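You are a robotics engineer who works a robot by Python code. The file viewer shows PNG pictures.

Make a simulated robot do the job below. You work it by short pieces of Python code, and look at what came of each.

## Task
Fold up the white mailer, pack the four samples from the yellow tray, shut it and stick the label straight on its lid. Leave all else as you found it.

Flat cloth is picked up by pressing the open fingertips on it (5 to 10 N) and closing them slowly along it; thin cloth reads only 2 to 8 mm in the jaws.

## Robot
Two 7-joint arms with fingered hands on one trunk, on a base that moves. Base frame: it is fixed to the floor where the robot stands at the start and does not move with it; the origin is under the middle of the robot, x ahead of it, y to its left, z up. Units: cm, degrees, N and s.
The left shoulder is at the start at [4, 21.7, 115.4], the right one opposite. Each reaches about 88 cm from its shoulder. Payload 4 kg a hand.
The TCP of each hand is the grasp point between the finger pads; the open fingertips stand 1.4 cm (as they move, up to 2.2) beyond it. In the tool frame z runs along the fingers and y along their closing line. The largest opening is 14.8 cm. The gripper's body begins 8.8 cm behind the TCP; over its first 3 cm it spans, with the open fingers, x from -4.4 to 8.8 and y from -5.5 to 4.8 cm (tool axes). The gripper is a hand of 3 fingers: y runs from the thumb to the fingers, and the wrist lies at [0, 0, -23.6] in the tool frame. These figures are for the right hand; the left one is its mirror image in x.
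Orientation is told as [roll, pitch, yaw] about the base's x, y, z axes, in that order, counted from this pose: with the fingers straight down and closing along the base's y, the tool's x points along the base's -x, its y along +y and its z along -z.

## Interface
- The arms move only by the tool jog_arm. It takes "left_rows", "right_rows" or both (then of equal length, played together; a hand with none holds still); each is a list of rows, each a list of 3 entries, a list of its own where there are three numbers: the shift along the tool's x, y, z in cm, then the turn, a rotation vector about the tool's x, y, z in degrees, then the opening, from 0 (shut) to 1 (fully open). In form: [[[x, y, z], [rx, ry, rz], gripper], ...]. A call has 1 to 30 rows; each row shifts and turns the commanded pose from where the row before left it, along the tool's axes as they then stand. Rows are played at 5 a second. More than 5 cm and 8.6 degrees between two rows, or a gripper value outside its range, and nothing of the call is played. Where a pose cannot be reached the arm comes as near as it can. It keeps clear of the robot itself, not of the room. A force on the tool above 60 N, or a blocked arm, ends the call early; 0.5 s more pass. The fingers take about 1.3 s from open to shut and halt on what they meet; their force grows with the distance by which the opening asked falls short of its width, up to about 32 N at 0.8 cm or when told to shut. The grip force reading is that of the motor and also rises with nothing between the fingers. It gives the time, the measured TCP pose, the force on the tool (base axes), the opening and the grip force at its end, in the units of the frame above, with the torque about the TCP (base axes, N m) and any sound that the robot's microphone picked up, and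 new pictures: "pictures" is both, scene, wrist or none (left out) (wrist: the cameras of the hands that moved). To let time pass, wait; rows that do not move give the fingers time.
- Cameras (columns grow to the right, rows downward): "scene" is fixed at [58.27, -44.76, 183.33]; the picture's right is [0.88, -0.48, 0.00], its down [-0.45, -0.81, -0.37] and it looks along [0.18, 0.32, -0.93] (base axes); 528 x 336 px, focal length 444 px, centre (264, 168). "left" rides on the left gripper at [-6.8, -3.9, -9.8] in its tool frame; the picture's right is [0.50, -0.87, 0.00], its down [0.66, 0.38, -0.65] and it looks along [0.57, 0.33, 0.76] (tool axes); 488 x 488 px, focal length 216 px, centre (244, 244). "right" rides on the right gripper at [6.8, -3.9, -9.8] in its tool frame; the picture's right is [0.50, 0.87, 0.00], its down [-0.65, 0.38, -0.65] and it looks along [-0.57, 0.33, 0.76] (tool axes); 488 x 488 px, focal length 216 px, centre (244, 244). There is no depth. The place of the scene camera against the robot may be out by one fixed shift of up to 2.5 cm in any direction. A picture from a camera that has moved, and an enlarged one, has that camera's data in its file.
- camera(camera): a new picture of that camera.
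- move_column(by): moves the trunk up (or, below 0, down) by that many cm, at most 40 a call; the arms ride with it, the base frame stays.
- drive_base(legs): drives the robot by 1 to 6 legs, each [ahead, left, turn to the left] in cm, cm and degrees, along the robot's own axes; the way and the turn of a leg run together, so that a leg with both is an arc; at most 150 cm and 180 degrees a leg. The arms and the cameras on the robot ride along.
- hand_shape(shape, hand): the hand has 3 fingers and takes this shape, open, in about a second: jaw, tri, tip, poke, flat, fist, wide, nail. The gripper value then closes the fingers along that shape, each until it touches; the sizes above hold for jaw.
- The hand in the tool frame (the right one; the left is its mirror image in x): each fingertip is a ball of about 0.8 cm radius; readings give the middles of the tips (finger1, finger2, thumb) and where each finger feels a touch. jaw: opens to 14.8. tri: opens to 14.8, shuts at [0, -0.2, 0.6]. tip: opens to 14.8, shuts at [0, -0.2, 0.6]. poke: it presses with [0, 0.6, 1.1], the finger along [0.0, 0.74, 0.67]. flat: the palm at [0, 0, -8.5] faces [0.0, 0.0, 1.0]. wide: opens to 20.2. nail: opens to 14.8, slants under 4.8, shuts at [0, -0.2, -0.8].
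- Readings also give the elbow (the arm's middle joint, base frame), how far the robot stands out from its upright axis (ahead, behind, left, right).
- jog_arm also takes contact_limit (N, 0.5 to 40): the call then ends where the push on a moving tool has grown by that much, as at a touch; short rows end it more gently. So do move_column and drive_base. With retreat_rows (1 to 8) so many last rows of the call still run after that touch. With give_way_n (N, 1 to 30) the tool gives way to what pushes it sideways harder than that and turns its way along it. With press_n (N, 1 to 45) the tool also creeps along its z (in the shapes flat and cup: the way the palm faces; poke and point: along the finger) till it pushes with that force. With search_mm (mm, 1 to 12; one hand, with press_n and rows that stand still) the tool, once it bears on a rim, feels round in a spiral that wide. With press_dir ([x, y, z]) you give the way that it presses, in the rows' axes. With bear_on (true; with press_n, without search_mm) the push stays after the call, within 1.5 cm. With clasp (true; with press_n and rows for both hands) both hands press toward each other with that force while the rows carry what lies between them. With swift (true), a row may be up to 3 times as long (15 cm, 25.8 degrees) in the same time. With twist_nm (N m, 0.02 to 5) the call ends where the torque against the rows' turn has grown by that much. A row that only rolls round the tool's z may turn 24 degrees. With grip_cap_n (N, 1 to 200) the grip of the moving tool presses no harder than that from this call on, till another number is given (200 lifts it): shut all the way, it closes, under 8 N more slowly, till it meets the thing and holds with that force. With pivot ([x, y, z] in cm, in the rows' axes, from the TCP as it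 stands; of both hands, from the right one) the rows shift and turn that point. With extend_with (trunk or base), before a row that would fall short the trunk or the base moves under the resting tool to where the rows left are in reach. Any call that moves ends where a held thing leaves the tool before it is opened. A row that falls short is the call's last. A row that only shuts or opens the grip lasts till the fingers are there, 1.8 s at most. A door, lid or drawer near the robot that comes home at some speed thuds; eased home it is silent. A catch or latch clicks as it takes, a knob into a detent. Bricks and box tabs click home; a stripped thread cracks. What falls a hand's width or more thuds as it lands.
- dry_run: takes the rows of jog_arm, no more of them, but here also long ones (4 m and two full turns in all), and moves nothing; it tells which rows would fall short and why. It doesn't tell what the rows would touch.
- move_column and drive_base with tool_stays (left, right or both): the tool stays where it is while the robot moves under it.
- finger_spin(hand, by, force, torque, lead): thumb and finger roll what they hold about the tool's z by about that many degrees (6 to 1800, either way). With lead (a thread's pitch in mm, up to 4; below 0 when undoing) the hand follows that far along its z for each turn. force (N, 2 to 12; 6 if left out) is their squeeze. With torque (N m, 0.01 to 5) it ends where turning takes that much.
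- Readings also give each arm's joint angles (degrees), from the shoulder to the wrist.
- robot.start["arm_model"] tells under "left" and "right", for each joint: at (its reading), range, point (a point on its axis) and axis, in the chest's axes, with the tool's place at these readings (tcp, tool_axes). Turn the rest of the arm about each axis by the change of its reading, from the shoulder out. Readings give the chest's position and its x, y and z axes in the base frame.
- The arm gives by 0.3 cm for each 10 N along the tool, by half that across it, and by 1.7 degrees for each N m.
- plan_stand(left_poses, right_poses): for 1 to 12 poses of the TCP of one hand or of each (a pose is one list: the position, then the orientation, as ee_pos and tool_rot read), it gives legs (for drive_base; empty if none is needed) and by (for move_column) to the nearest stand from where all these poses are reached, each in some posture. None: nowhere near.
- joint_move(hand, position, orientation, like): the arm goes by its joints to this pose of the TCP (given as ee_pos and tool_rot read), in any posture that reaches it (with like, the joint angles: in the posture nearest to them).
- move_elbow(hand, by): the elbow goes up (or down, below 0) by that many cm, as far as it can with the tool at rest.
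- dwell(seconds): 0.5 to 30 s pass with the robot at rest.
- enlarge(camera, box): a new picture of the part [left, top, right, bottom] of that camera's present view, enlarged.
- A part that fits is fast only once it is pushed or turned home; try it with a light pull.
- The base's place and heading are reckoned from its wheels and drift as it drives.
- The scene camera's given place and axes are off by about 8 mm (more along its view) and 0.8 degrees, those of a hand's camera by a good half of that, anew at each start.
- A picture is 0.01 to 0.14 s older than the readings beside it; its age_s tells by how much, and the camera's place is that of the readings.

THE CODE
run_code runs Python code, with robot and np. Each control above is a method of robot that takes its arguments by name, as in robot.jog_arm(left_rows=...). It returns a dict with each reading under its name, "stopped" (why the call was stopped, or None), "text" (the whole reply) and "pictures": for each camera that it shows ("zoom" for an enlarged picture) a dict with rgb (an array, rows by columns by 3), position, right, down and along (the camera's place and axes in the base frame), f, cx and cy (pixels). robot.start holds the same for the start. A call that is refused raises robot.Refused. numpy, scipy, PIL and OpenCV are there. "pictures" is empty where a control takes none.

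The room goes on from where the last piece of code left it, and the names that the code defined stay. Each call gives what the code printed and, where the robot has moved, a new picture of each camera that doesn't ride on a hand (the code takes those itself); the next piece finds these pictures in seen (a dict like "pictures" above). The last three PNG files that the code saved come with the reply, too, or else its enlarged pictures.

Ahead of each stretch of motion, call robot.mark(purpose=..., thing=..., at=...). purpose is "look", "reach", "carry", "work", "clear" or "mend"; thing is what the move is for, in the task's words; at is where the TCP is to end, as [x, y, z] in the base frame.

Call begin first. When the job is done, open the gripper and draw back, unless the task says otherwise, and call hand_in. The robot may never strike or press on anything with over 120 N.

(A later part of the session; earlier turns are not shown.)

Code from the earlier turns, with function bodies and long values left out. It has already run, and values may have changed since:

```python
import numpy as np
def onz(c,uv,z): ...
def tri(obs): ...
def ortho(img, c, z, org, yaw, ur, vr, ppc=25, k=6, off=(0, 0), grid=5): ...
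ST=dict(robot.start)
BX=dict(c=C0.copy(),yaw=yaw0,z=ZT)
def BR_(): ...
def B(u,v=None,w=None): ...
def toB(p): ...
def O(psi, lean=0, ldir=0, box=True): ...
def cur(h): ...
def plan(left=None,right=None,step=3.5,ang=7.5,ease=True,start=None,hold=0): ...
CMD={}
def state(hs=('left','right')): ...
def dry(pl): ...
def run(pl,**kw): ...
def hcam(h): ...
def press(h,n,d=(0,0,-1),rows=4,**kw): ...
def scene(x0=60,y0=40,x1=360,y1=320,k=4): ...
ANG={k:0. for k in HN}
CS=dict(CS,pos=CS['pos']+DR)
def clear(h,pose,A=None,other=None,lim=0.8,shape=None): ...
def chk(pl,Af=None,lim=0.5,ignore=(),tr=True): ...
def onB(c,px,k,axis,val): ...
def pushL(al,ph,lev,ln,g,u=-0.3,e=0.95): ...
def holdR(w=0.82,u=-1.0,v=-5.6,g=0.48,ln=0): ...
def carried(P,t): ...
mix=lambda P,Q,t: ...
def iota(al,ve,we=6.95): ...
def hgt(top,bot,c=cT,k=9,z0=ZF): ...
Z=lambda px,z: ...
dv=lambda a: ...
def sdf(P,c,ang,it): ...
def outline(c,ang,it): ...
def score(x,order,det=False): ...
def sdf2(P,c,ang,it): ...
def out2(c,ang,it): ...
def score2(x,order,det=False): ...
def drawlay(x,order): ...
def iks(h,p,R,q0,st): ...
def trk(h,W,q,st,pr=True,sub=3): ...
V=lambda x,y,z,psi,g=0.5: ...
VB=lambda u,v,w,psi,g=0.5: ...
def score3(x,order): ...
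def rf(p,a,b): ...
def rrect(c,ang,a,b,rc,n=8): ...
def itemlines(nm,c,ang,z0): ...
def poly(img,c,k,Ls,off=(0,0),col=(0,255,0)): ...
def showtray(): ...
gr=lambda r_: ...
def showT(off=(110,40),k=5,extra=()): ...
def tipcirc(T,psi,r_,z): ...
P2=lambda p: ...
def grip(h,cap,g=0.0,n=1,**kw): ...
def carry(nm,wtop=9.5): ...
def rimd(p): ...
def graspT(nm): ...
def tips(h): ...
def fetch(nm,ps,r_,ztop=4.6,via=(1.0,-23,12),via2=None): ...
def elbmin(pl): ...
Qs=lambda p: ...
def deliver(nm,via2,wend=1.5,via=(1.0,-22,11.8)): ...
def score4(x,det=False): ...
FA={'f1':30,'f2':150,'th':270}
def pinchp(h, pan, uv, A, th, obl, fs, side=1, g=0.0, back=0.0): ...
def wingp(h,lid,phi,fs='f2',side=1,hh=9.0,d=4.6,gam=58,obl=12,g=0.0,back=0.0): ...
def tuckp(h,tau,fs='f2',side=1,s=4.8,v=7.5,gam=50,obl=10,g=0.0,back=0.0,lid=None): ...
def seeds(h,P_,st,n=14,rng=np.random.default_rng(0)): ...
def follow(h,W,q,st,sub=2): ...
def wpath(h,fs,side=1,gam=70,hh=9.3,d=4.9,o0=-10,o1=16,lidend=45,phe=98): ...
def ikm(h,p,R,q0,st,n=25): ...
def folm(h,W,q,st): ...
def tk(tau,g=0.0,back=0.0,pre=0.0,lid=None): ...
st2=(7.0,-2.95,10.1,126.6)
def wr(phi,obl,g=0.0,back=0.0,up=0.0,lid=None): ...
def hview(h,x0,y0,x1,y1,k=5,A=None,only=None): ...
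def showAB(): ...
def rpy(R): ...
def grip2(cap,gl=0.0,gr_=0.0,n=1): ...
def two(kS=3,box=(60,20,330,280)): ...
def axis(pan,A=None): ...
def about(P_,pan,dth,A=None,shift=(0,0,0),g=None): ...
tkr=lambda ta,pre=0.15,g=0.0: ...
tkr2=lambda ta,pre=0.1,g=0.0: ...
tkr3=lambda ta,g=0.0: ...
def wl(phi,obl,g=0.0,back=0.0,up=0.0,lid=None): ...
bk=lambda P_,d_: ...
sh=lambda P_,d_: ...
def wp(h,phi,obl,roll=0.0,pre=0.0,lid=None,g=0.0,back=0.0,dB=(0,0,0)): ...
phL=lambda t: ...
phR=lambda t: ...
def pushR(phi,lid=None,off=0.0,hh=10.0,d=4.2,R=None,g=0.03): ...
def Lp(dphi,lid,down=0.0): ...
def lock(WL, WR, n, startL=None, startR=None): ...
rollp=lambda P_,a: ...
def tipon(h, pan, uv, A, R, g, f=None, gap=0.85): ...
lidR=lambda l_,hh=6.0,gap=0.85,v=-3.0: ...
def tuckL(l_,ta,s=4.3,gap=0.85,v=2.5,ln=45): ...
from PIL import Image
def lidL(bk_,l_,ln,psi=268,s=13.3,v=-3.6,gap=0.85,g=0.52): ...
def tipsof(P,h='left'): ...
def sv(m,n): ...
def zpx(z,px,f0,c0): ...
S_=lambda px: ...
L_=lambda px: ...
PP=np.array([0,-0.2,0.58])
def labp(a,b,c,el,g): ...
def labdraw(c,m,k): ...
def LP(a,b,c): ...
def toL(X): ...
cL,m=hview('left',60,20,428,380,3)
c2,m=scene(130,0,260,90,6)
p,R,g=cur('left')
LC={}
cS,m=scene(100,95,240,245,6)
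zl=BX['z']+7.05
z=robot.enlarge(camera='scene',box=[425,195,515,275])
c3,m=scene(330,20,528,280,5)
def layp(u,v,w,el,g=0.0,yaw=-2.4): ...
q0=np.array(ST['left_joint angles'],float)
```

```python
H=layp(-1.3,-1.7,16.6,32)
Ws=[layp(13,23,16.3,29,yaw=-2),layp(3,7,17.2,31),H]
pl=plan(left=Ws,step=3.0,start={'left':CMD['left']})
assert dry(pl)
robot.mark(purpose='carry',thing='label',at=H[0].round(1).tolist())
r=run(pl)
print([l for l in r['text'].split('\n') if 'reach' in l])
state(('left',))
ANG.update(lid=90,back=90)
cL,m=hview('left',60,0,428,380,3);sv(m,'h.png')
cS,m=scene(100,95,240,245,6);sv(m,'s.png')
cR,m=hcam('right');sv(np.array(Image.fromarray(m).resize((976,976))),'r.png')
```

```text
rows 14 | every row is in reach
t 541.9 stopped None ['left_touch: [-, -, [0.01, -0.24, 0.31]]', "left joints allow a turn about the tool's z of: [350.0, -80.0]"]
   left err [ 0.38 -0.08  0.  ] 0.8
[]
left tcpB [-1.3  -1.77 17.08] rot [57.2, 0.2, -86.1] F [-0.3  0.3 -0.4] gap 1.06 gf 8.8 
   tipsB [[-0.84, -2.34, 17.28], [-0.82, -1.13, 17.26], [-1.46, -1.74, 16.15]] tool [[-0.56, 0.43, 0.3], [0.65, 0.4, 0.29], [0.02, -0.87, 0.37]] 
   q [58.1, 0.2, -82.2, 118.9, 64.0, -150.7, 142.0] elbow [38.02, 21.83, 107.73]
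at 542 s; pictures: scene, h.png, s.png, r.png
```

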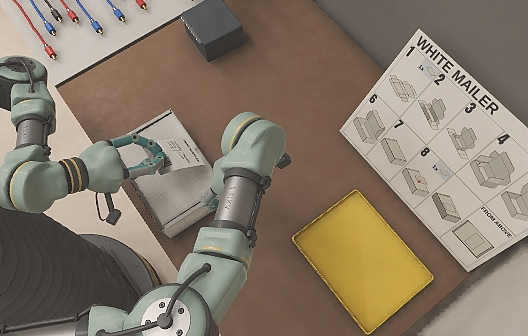

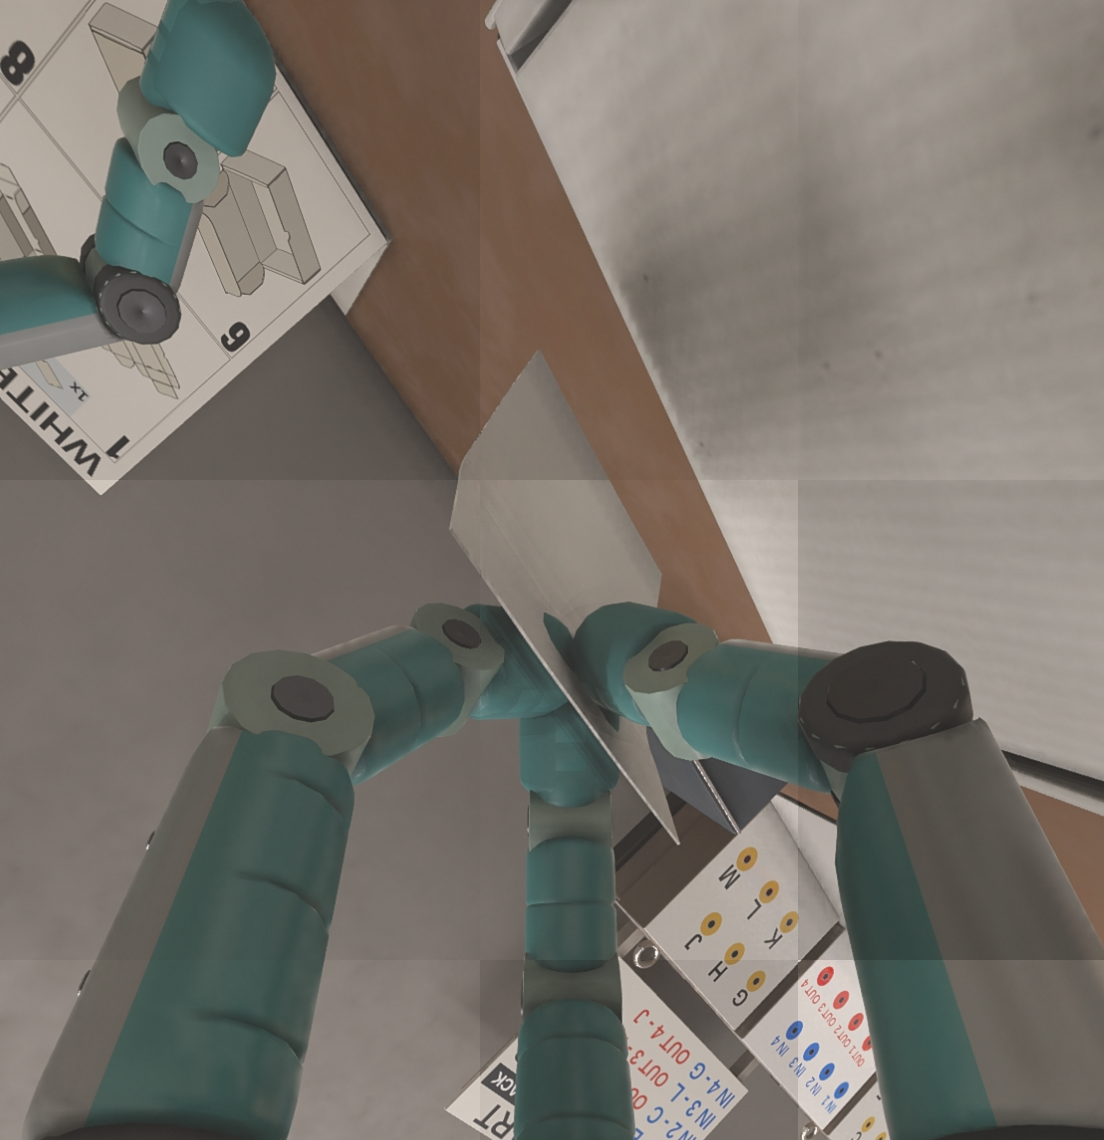

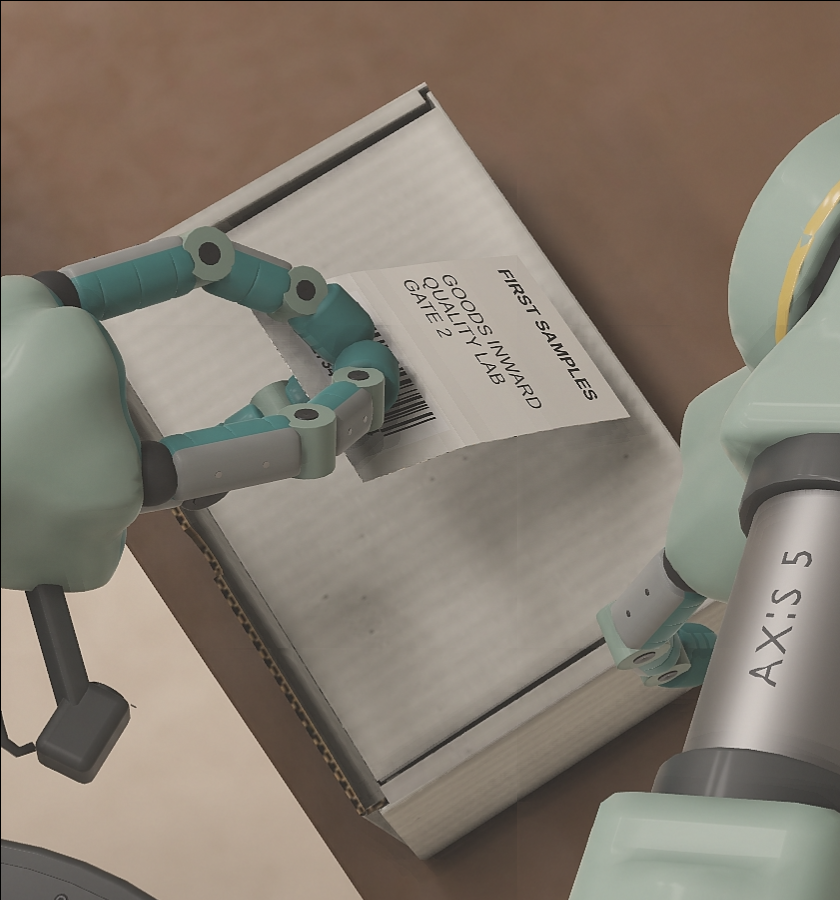

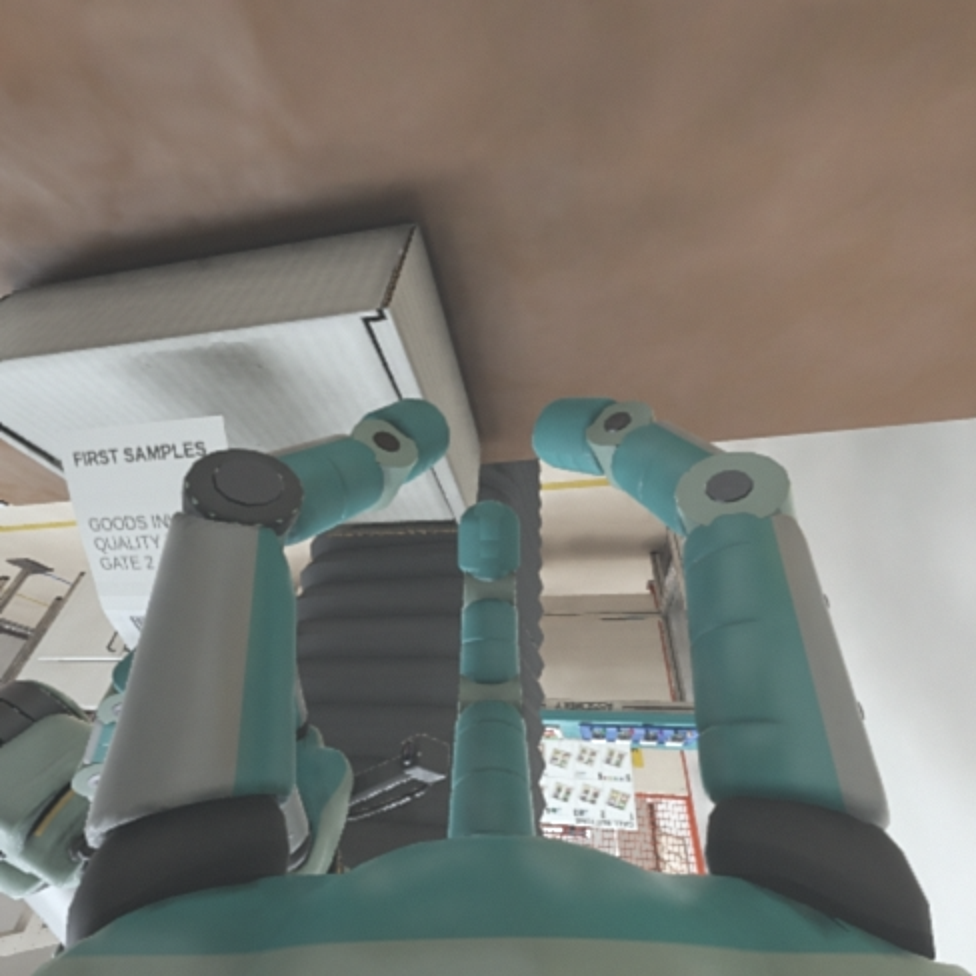

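```python
p,R,g=cur('left')
LC={}
for n,a,b,c in [('NR',(363,482),(450,528),None),('BR',(465,447),(460,468),None),('FR',(631,417),(539,350),(222,416)),('FL',(519,256),(662,573),(59,427))]:
    ob=[(cS,np.array(a)/6),(cL,np.array(b)/3)]
    X,e=tri(ob);LC[n]=X;print(n,toB(X).round(2),'tool',(R.T@(X-p)).round(2),np.round(e,2))
    if c:
        X,e=tri(ob+[(cR,np.array(c)/2)]);print('    3cam',toB(X).round(2),np.round(e,2))
for a,b in (('NR','BR'),('BR','FR'),('NR','FR'),('FR','FL')):
    d=toB(LC[b])-toB(LC[a]);print(a,b,np.linalg.norm(d).round(2),'az',np.degrees(np.arctan2(d[1],d[0])).round(1),'el',np.degrees(np.arcsin(d[2]/np.linalg.norm(d))).round(1))
print('pinch',toB(p+R@PP).round(2),'cmd',toB(CMD['left'][0]+CMD['left'][1]@PP).round(2))
# lid's back edge as the left camera sees it
for px in [(517,72),(640,355),(770,640)]:print(toB(onz(cL,np.array(px)/3,BX['z']+7.05)).round(2))
for px in [(364,318),(200,338),(10,360)]:print('R',toB(onz(cR,np.array(px)/2,BX['z']+7.05)).round(2))
```

```text
NR [-2.42 -5.74 17.02] tool [-4.02 -0.56 -0.79] [0.16 0.16]
BR [ 0.91 -5.76 15.38] tool [-3.91 -0.14  2.9 ] [0.09 0.09]
FR [ 6.51 -5.75  9.99] tool [-3.7  -1.64 10.53] [0.14 0.14]
    3cam [ 6.21 -5.83 10.37] [0.28 0.28 0.25]
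FL [6.6  2.01 9.84] tool [ 4.05 -1.9  10.44] [0.04 0.04]
    3cam [ 6.3   1.81 10.19] [0.25 0.2  0.22]
NR BR 3.72 az -0.3 el -26.2
BR FR 7.77 az 0.1 el -43.9
NR FR 11.37 az -0.0 el -38.2
FR FL 7.76 az 89.4 el -1.1
pinch [-0.92 -1.78 16.6 ] cmd [-1.3 -1.7 16.6]
[  6.37 -10.92   7.05]
[ 6.66 -4.    7.05]
[6.76 7.57 7.05]
R [  7.08 -11.04   7.05]
R [ 7.2  -3.96  7.05]
R [7.41 5.59 7.05]
at 542 s; pictures: none, as the robot has not moved
```

```python
p,R,g=cur('left')
far_t=R.T@(B(6.48,-1.9,10.02)-p)   # middle of the far edge in the tool frame
def farp(u,v,w,el,yaw=-2.6):
    R=O(270+yaw,90-el,180+yaw);return (B(u,v,w)-R@far_t,R,0.0)
Pn=farp(5.7,-1.9,7.7,32.5)
print(toB(Pn[0]).round(2),toB(Pn[0]+Pn[1]@PP).round(2))
robot.mark(purpose='carry',thing='label',at=Pn[0].round(1).tolist())
pl=plan(left=[Pn],step=0.9,start={'left':CMD['left']})
r=run(pl)
p,R,g=cur('left');print('far edge by kinematics',toB(p+R@far_t).round(2))
cL,m=hview('left',60,0,428,380,3);sv(m,'h.png')
cS,m=scene(100,95,240,245,6);sv(m,'s.png')
cR,m=hview('right',0,100,250,330,4);sv(m,'r.png')
```

```text
[-2.12 -1.69 14.72] [-1.73 -1.7  14.24]
t 543.4 stopped None ['left_touch: [-, -, [-0.05, -0.29, 0.34]]', "left joints allow a turn about the tool's z of: [300.0, -80.0]"]
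   left err [ 0.27 -0.18  0.14] 0.6
far edge by kinematics [ 5.91 -2.12  7.77]
at 543 s; pictures: scene, h.png, s.png, r.png
```

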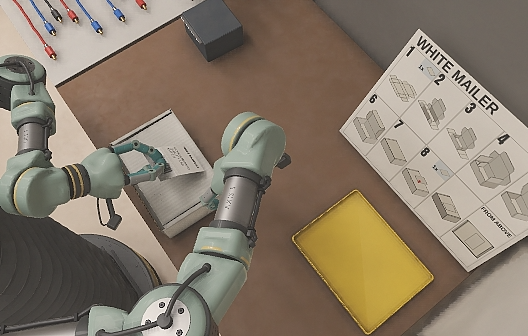

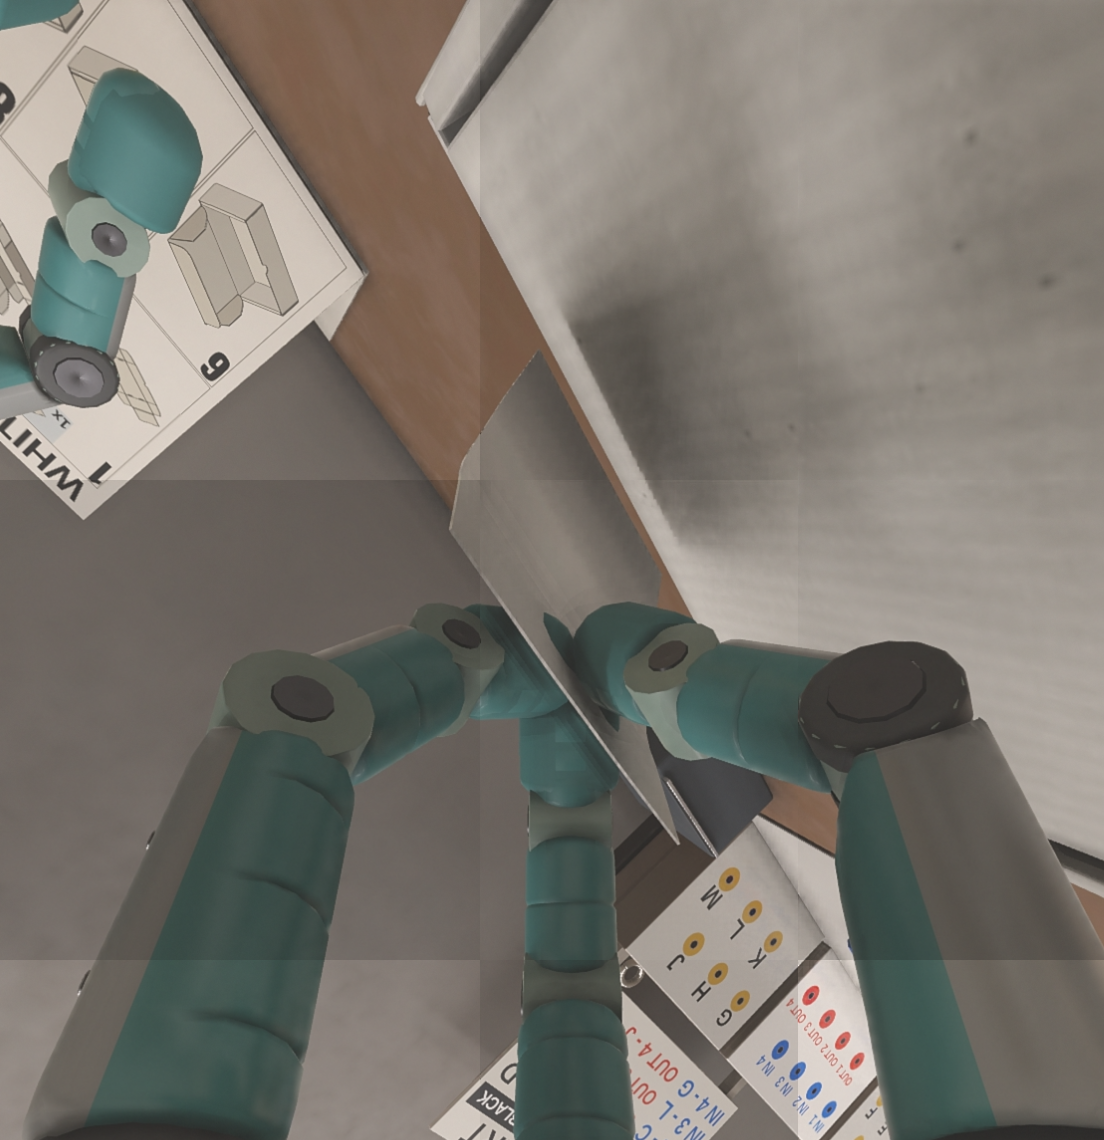

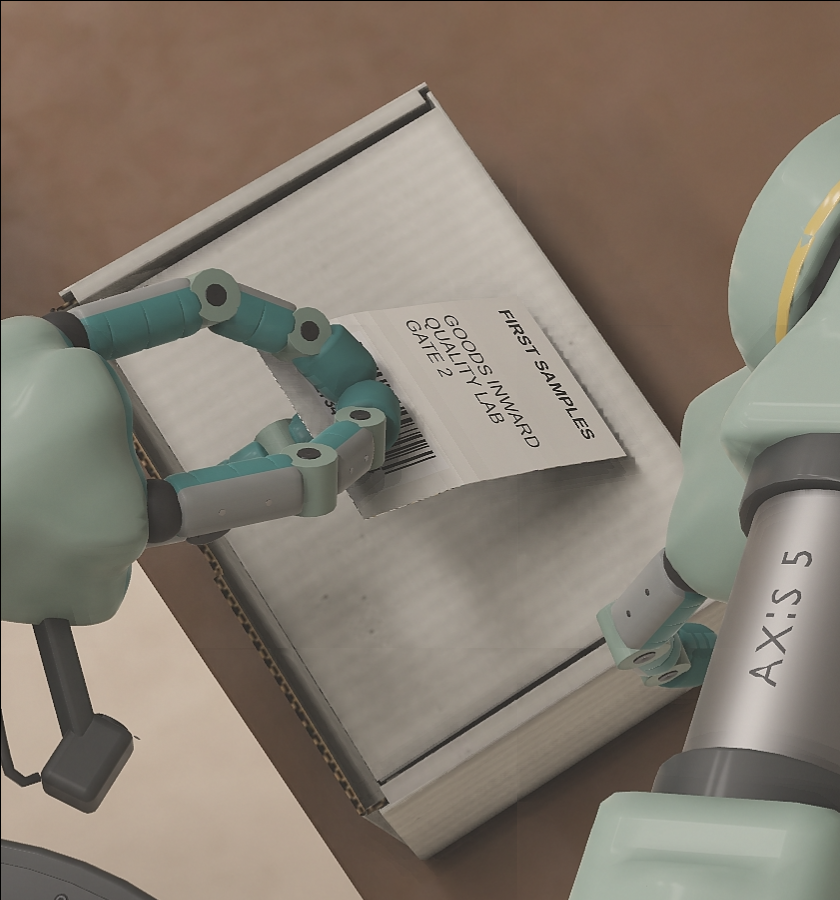

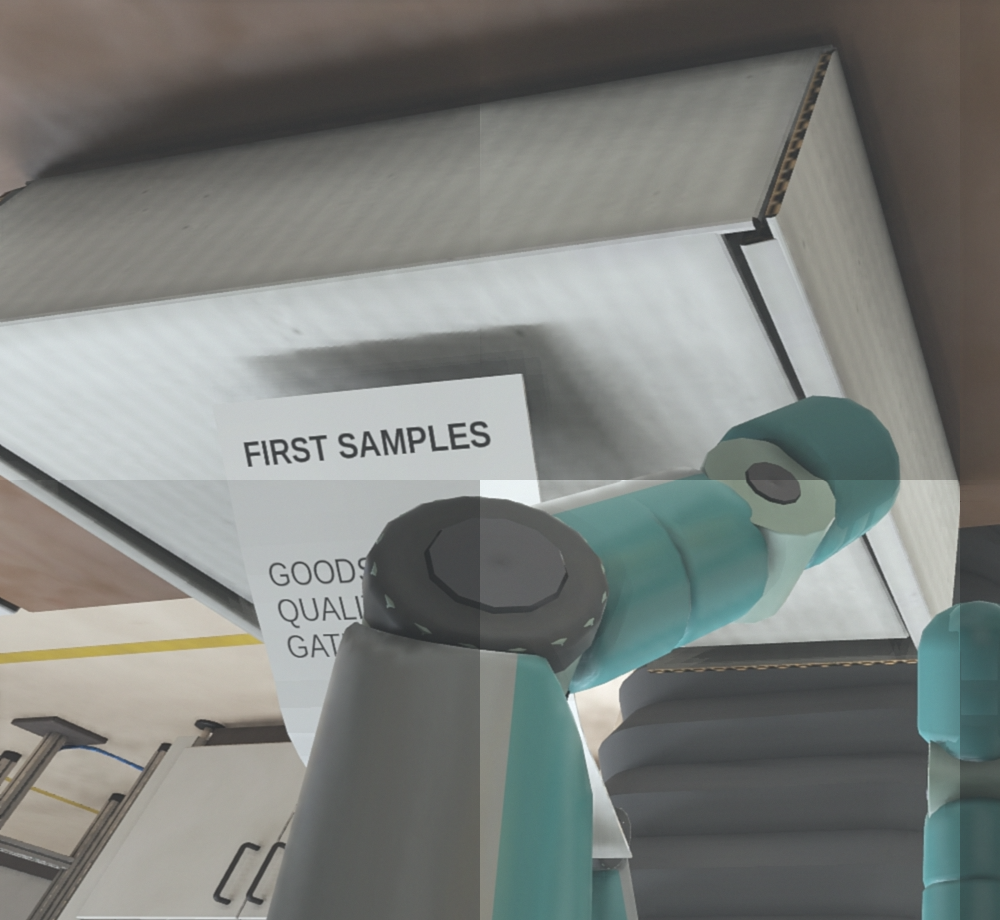

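```python
for n,a,c,l in [('speck',(626,456),(521,331),(580,342)),('speck2',(571,343),(297,331),(646,496)),('FR',(626,457),(522,374),(539,351)),('FL',(519,298),(216,405),(661,573)),('NR',(367,519),(631,857),(450,528))]:
    X,e=tri([(cS,np.array(a)/6),(cR,np.array(c)/4)]);X2,e2=tri([(cS,np.array(a)/6),(cL,np.array(l)/3)]);print(n,'S+R',toB(X).round(2),np.round(e,2),'S+L',toB(X2).round(2),np.round(e2,2))
p,R,g=cur('left');print('pinch',toB(p+R@PP).round(2))
```

```text
speck S+R [ 5.83 -5.78  7.37] [0.12 0.12] S+L [ 5.96 -5.46  6.65] [0.08 0.08]
speck2 S+R [ 6.53 -0.88  7.38] [0.11 0.11] S+L [ 6.7  -0.44  6.58] [0.02 0.02]
FR S+R [ 5.69 -6.29  8.63] [0.08 0.08] S+L [ 5.8  -5.99  7.95] [0.05 0.05]
FL S+R [5.78 1.16 8.59] [0.11 0.11] S+L [5.95 1.66 7.8 ] [0.02 0.02]
NR S+R [-3.   -6.15 15.48] [0.11 0.11] S+L [-2.94 -5.87 14.92] [0.07 0.07]
pinch [-1.47 -1.89 14.37]
at 543 s; pictures: none, as the robot has not moved
```

```python
p,R,g=cur('left');pin=toB(p+R@PP)
yaw0=np.degrees(np.arctan2(*(BR_().T@R[:,0])[1::-1]))-90;el0=np.degrees(np.arcsin(-R[2,2]));print(yaw0,el0)
yw=yaw0+0.4
vv=pin[1]+0.42
Ws=[layp(pin[0]-0.1,vv,pin[2]-0.6,el0,yaw=yw),layp(pin[0]-0.1,vv,pin[2]-1.25,el0,yaw=yw)]
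Fu,Fw=5.7,7.05
r0=np.hypot(Fu-(pin[0]-0.1),pin[2]-1.25-Fw);a0=np.degrees(np.arcsin((pin[2]-1.25-Fw)/r0));print(r0,a0)
for f_ in (0.17,0.36,0.55,0.73,0.89,1.0):
    a=np.radians(a0+(15.5-a0)*f_);rr=r0+(9.62-r0)*min(1,f_*1.6)
    Ws.append(layp(Fu-rr*np.cos(a),vv,Fw+rr*np.sin(a),el0+(37-el0)*f_**2,yaw=yw))
print([toB(P[0]+P[1]@PP).round(2).tolist() for P in Ws]);print(clear('left',Ws[-1],None,cur('right'),lim=1.0))
pl=lock(Ws,None,[2,2,1,1,1,1,1,2])
assert dry(pl)
robot.mark(purpose='carry',thing='label',at=Ws[-1][0].round(1).tolist())
r=run(pl)
state(('left',))
p,R,g=cur('left');print('pinch',toB(p+R@PP).round(2))
cL,m=hview('left',60,0,428,380,3);sv(m,'h.png')
cS,m=scene(100,95,240,245,6);sv(m,'s.png')
cR,m=hview('right',0,100,250,330,4);sv(m,'r.png')
```

```text
-2.605676199303801 32.99948995910852
9.472304563051054 39.89125016179089
[[-1.57, -1.47, 13.77], [-1.57, -1.47, 13.12], [-2.02, -1.47, 12.61], [-2.48, -1.47, 11.99], [-2.9, -1.47, 11.33], [-3.21, -1.47, 10.67], [-3.44, -1.47, 10.05], [-3.57, -1.47, 9.62]]
th1~front 1.0i, th1~lid 0.7o, th1~tuck 0.9i
rows 11 | every row is in reach
t 545.9 stopped None ['left_touch: [-, -, [-0.01, -0.33, 0.33]]', "left joints allow a turn about the tool's z of: [350.0, -80.0]"]
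   left err [-0.14  0.13 -0.13] 0.4
left tcpB [-4.05 -1.32 10.  ] rot [53.0, 0.4, -86.1] F [-0.1  0.5 -0.4] gap 1.06 gf 8.8 
   tipsB [[-3.57, -1.9, 10.16], [-3.55, -0.69, 10.15], [-4.28, -1.29, 9.08]] tool [[-0.56, 0.43, 0.3], [0.65, 0.4, 0.29], [0.02, -0.87, 0.37]] 
   q [54.0, 2.1, -89.6, 117.3, 57.4, -143.1, 142.5] elbow [36.49, 22.42, 105.2]
pinch [-3.71 -1.33  9.49]
at 546 s; pictures: scene, h.png, s.png, r.png
```

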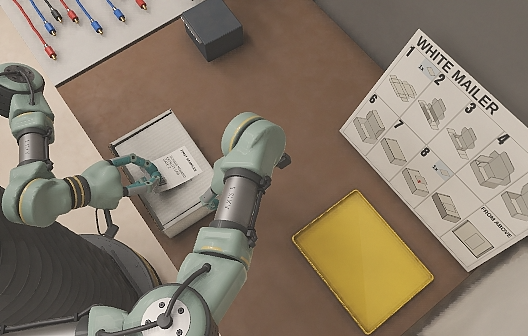

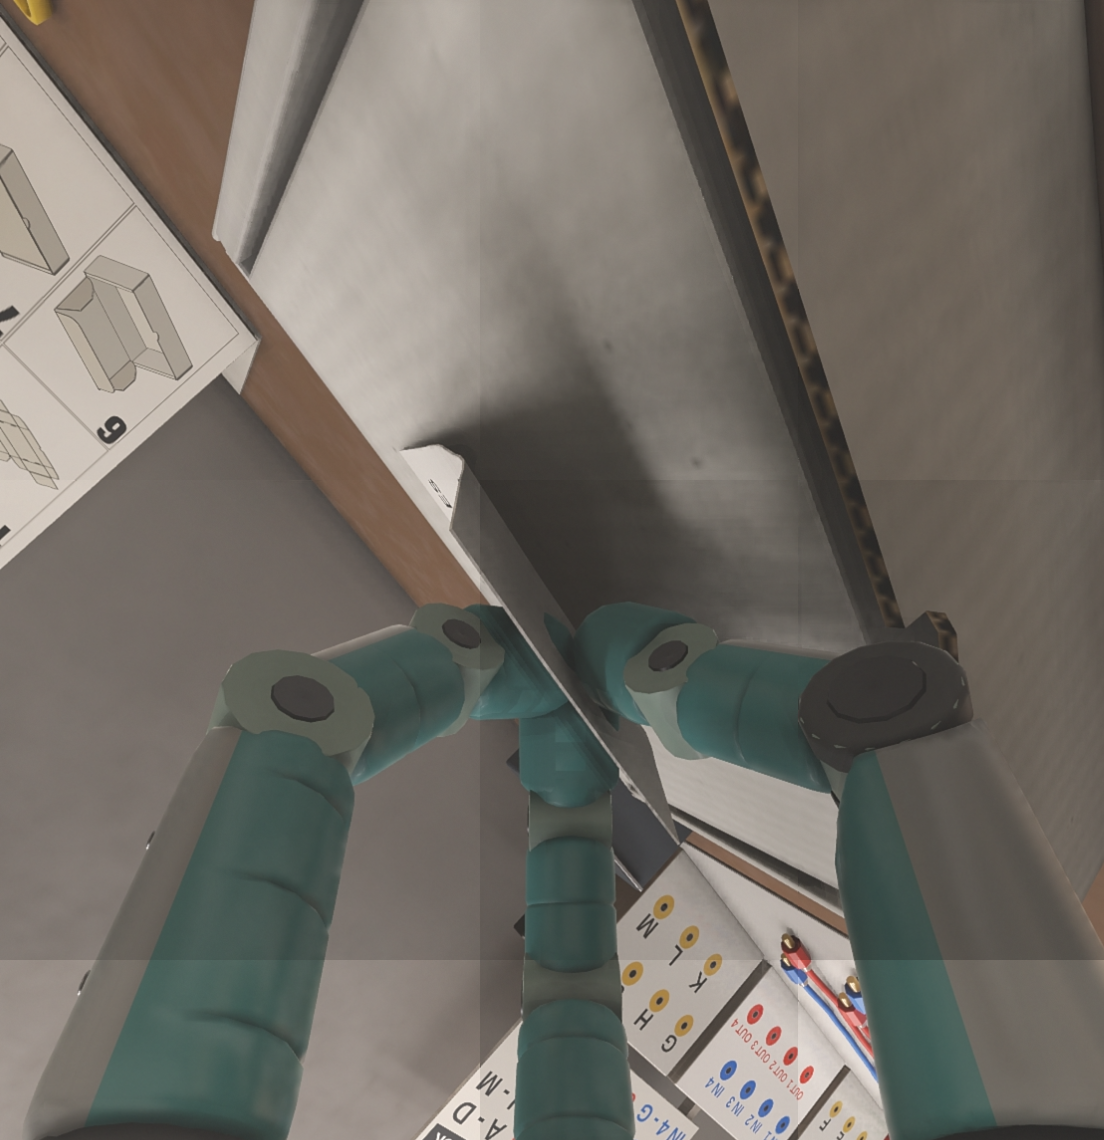

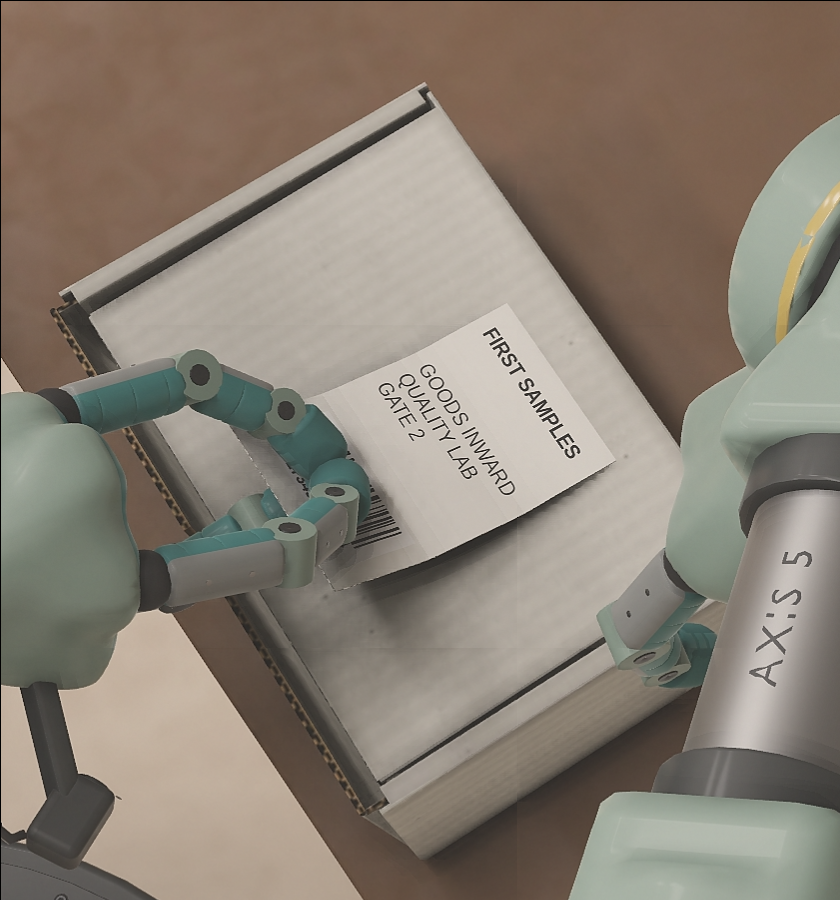

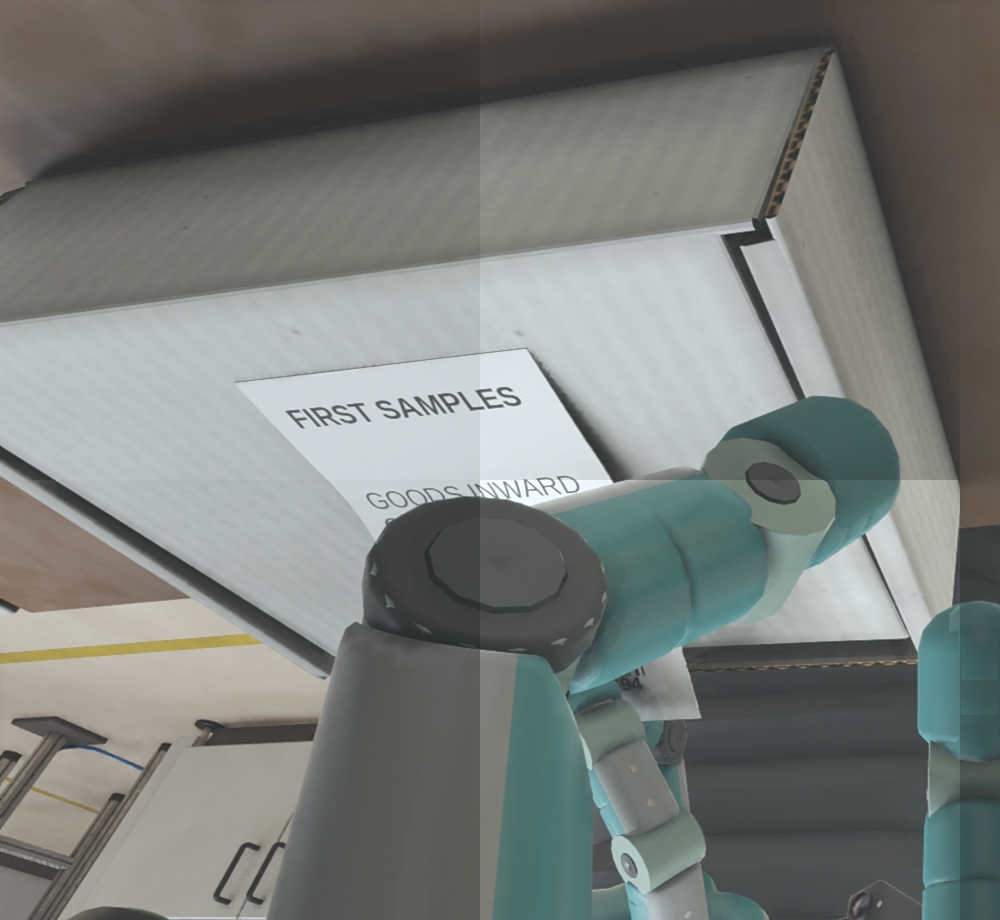

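```python
zl=BX['z']+7.08
a=toB(onz(cS,np.array((615.5,461))/6,zl));b=toB(onz(cS,np.array((507,303))/6,zl));print('scene FR,FL',a.round(2),b.round(2),np.linalg.norm(a-b).round(2),np.degrees(np.arctan2(-(b-a)[0],(b-a)[1])).round(2))
a=toB(onz(cR,np.array((527,348))/4,zl+0.3));b=toB(onz(cR,np.array((235,381))/4,zl+0.3));print('right FR,FL',a.round(2),b.round(2),np.linalg.norm(a-b).round(2),np.degrees(np.arctan2(-(b-a)[0],(b-a)[1])).round(2))
a=toB(onz(cR,np.array((750,222))/4,zl+0.3));b=toB(onz(cR,np.array((2,322))/4,zl+0.3));print('right back edge',a.round(2),b.round(2),np.degrees(np.arctan2(-(b-a)[0],(b-a)[1])).round(2))
X,e=tri([(cS,np.array((333,591))/6),(cR,np.array((700,718))/4)]);print('NR',toB(X).round(2),e)
X,e=tri([(cS,np.array((615.5,461))/6),(cR,np.array((527,348))/4)]);print('FR',toB(X).round(2),e)
m0=scene(100,95,240,245,6)[1]
o=ortho(m0,CS,zl,BX['c'],BX['yaw'],(-10,10),(-14,14),ppc=36,k=6,off=(100,95),grid=2);sv(o,'o.png')
```

```text
scene FR,FL [ 5.51 -5.49  7.08] [5.56 2.07 7.08] 7.56 -0.38
right FR,FL [ 5.4  -5.8   7.38] [5.44 1.66 7.38] 7.46 -0.33
right back edge [  7.48 -11.73   7.38] [7.6  5.51 7.38] -0.4
NR [-5.18 -5.63 10.74] [0.10433518694611064, 0.10433518694611095]
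FR [ 5.43 -5.71  7.4 ] [0.09456809538074379, 0.09456809538073224]
at 546 s; pictures: o.png
```

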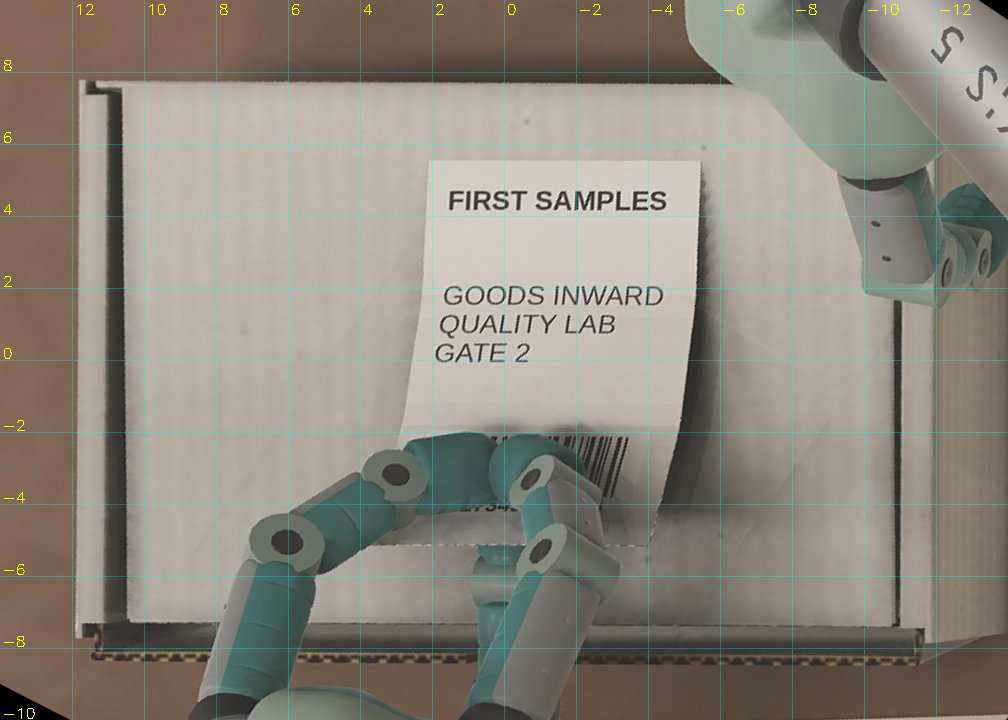

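```python
ANG.update(back=90,lid=90,tuck=88,front=85)
VL=-1.7;WT=7.1
def tipT(h,g,f):
    r_=0.65+7.6*g;m_=1 if h=='right' else -1;a=np.radians(FA[f]);return np.array([m_*r_*np.cos(a),r_*np.sin(a),0.57])
gR=0.26
def rp(u,w,ln,psi=149.6):
    R=O(psi,ln,0);m=(tipT('right',gR,'th')+tipT('right',gR,'f1'))/2
    return (B(u,VL,w)-R@m,R,gR)
Rh=rp(4.2,10.6,16);Rt=rp(4.0,WT+0.8,16)
print(tipsof(Rt,'right').round(2).tolist(),clear('right',Rt,None,cur('left'),lim=0.5))
Rv=rp(4.0,WT+0.8,0)
print(tipsof(Rv,'right').round(2).tolist(),clear('right',Rv,None,cur('left'),lim=0.5))
pl=plan(right=[rp(4.6,12.5,16)[:1]+(Rh[1],gR),Rh,rp(4.0,WT+1.5,16)],step=3.0)
pl=plan(right=[(B(4.6,-7,12.8),O(146,15,350),0.24),Rh,rp(4.0,WT+1.5,16)],step=2.6)
chk(pl,None,0.6,tr=False)
o=folm('right',pl['right'][1]+[Rt,Rv],np.array(ST['right_joint angles'],float),st2);print([int(m.min()) for q,e,pts,m in o],o[-1][0].round(0),o[-3][0].round(0))
dry(pl)
```

```text
[[3.98, -3.97, 7.9], [0.21, -1.67, 8.99], [4.02, 0.57, 7.9]] th2~lid -0.0o, f21~other f12 1.3
[[3.98, -3.97, 7.9], [0.06, -1.67, 7.9], [4.02, 0.57, 7.9]] f22~lid -0.0o, f21~other f12 0.1
7 R [ 3.  -1.7 10.6] f22~other f12 2.0
8 R [ 2.9 -1.7  9.5] f22~other f12 1.6
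{'right': array([  93,   36, -102,   76, -105,  104,  -42])}
[44, 45, 45, 45, 45, 43, 40, 39, 39, 39, 43] [  87.   23. -101.   89. -120.   93.  -16.] [  87.   17. -102.   69. -107.  105.  -38.]
rows 9 | every row is in reach
at 546 s; pictures: scene
```

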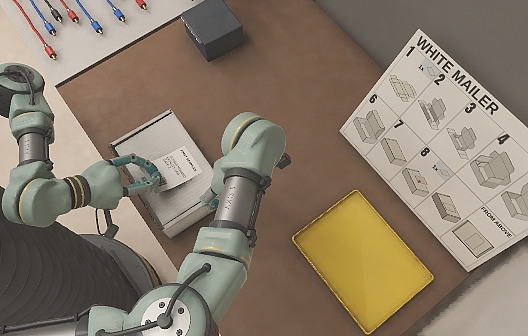

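```python
pl=plan(right=[(B(4.8,-7,12.8),O(146,16,350),0.24),rp(4.3,10.4,18),rp(4.0,WT+1.25,18)],step=2.6)
assert dry(pl)
robot.mark(purpose='reach',thing='far end of the label on the lid',at=pl['right'][1][-1][0].round(1).tolist())
r=run(pl)
print(toB(tips('right')).round(2).tolist())
robot.mark(purpose='work',thing='press the label onto the lid',at=rp(4.0,WT+0.8,18)[0].round(1).tolist())
r=press('right',8,rows=8,bear_on=True)
state()
cL,m=hview('left',60,0,428,380,3);sv(m,'h.png')
cS,m=scene(100,95,240,245,6);sv(m,'s.png')
cR,m=hview('right',40,60,448,400,3);sv(m,'r.png')
```

```text
rows 9 | every row is in reach
t 548.4 stopped None ['left_touch: [-, -, [0.04, -0.29, 0.32]]', "right joints allow a turn about the tool's z of: [220.0, -130.0]"]
   right err [-0.12  0.11  0.09] 0.2
[[3.9, -3.8, 8.43], [0.07, -1.51, 9.65], [3.92, 0.7, 8.35]]
t 550.6 stopped None ['left_mean force: [0.87, 0.25, -0.43]', 'left_touch: [-, -, [-0.11, -0.26, 0.27]]', 'right_mean force: [-0.72, -0.1, 6.44]', 'right_touch: [[2.41, 0.84, 1.53], -, [0.59, -2.82, 1.42]]', "right joints allow a turn about the tool's z of: [220.0, -130.0]"]
left tcpB [-3.95 -1.45 10.1 ] rot [53.0, 0.4, -86.1] F [ 1.1 -0.6 -0.5] gap 1.05 gf 8.8 
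   tipsB [[-3.48, -2.03, 10.26], [-3.46, -0.82, 10.25], [-4.18, -1.42, 9.18]] tool [[-0.56, 0.43, 0.3], [0.65, 0.4, 0.29], [0.02, -0.87, 0.37]] 
   q [54.1, 2.1, -89.7, 117.2, 57.2, -142.8, 142.4] elbow [36.46, 22.51, 105.07]
right tcpB [ 2.91 -1.53  8.98] rot [8.9, -15.4, 154.7] F [-1.8 -0.1  9.9] gap 3.77 gf 0.0 
   tipsB [[4.0, -3.75, 8.02], [0.16, -1.46, 9.23], [3.91, 0.73, 8.03]] tool [[2.27, 1.25, 0.57], [-2.36, 1.29, 0.6], [-0.06, -2.58, 0.61]] 
   q [87.6, 15.8, -103.5, 67.1, -104.8, 104.3, -39.8] elbow [50.95, -24.43, 124.57]
at 551 s; pictures: scene, h.png, s.png, r.png
```

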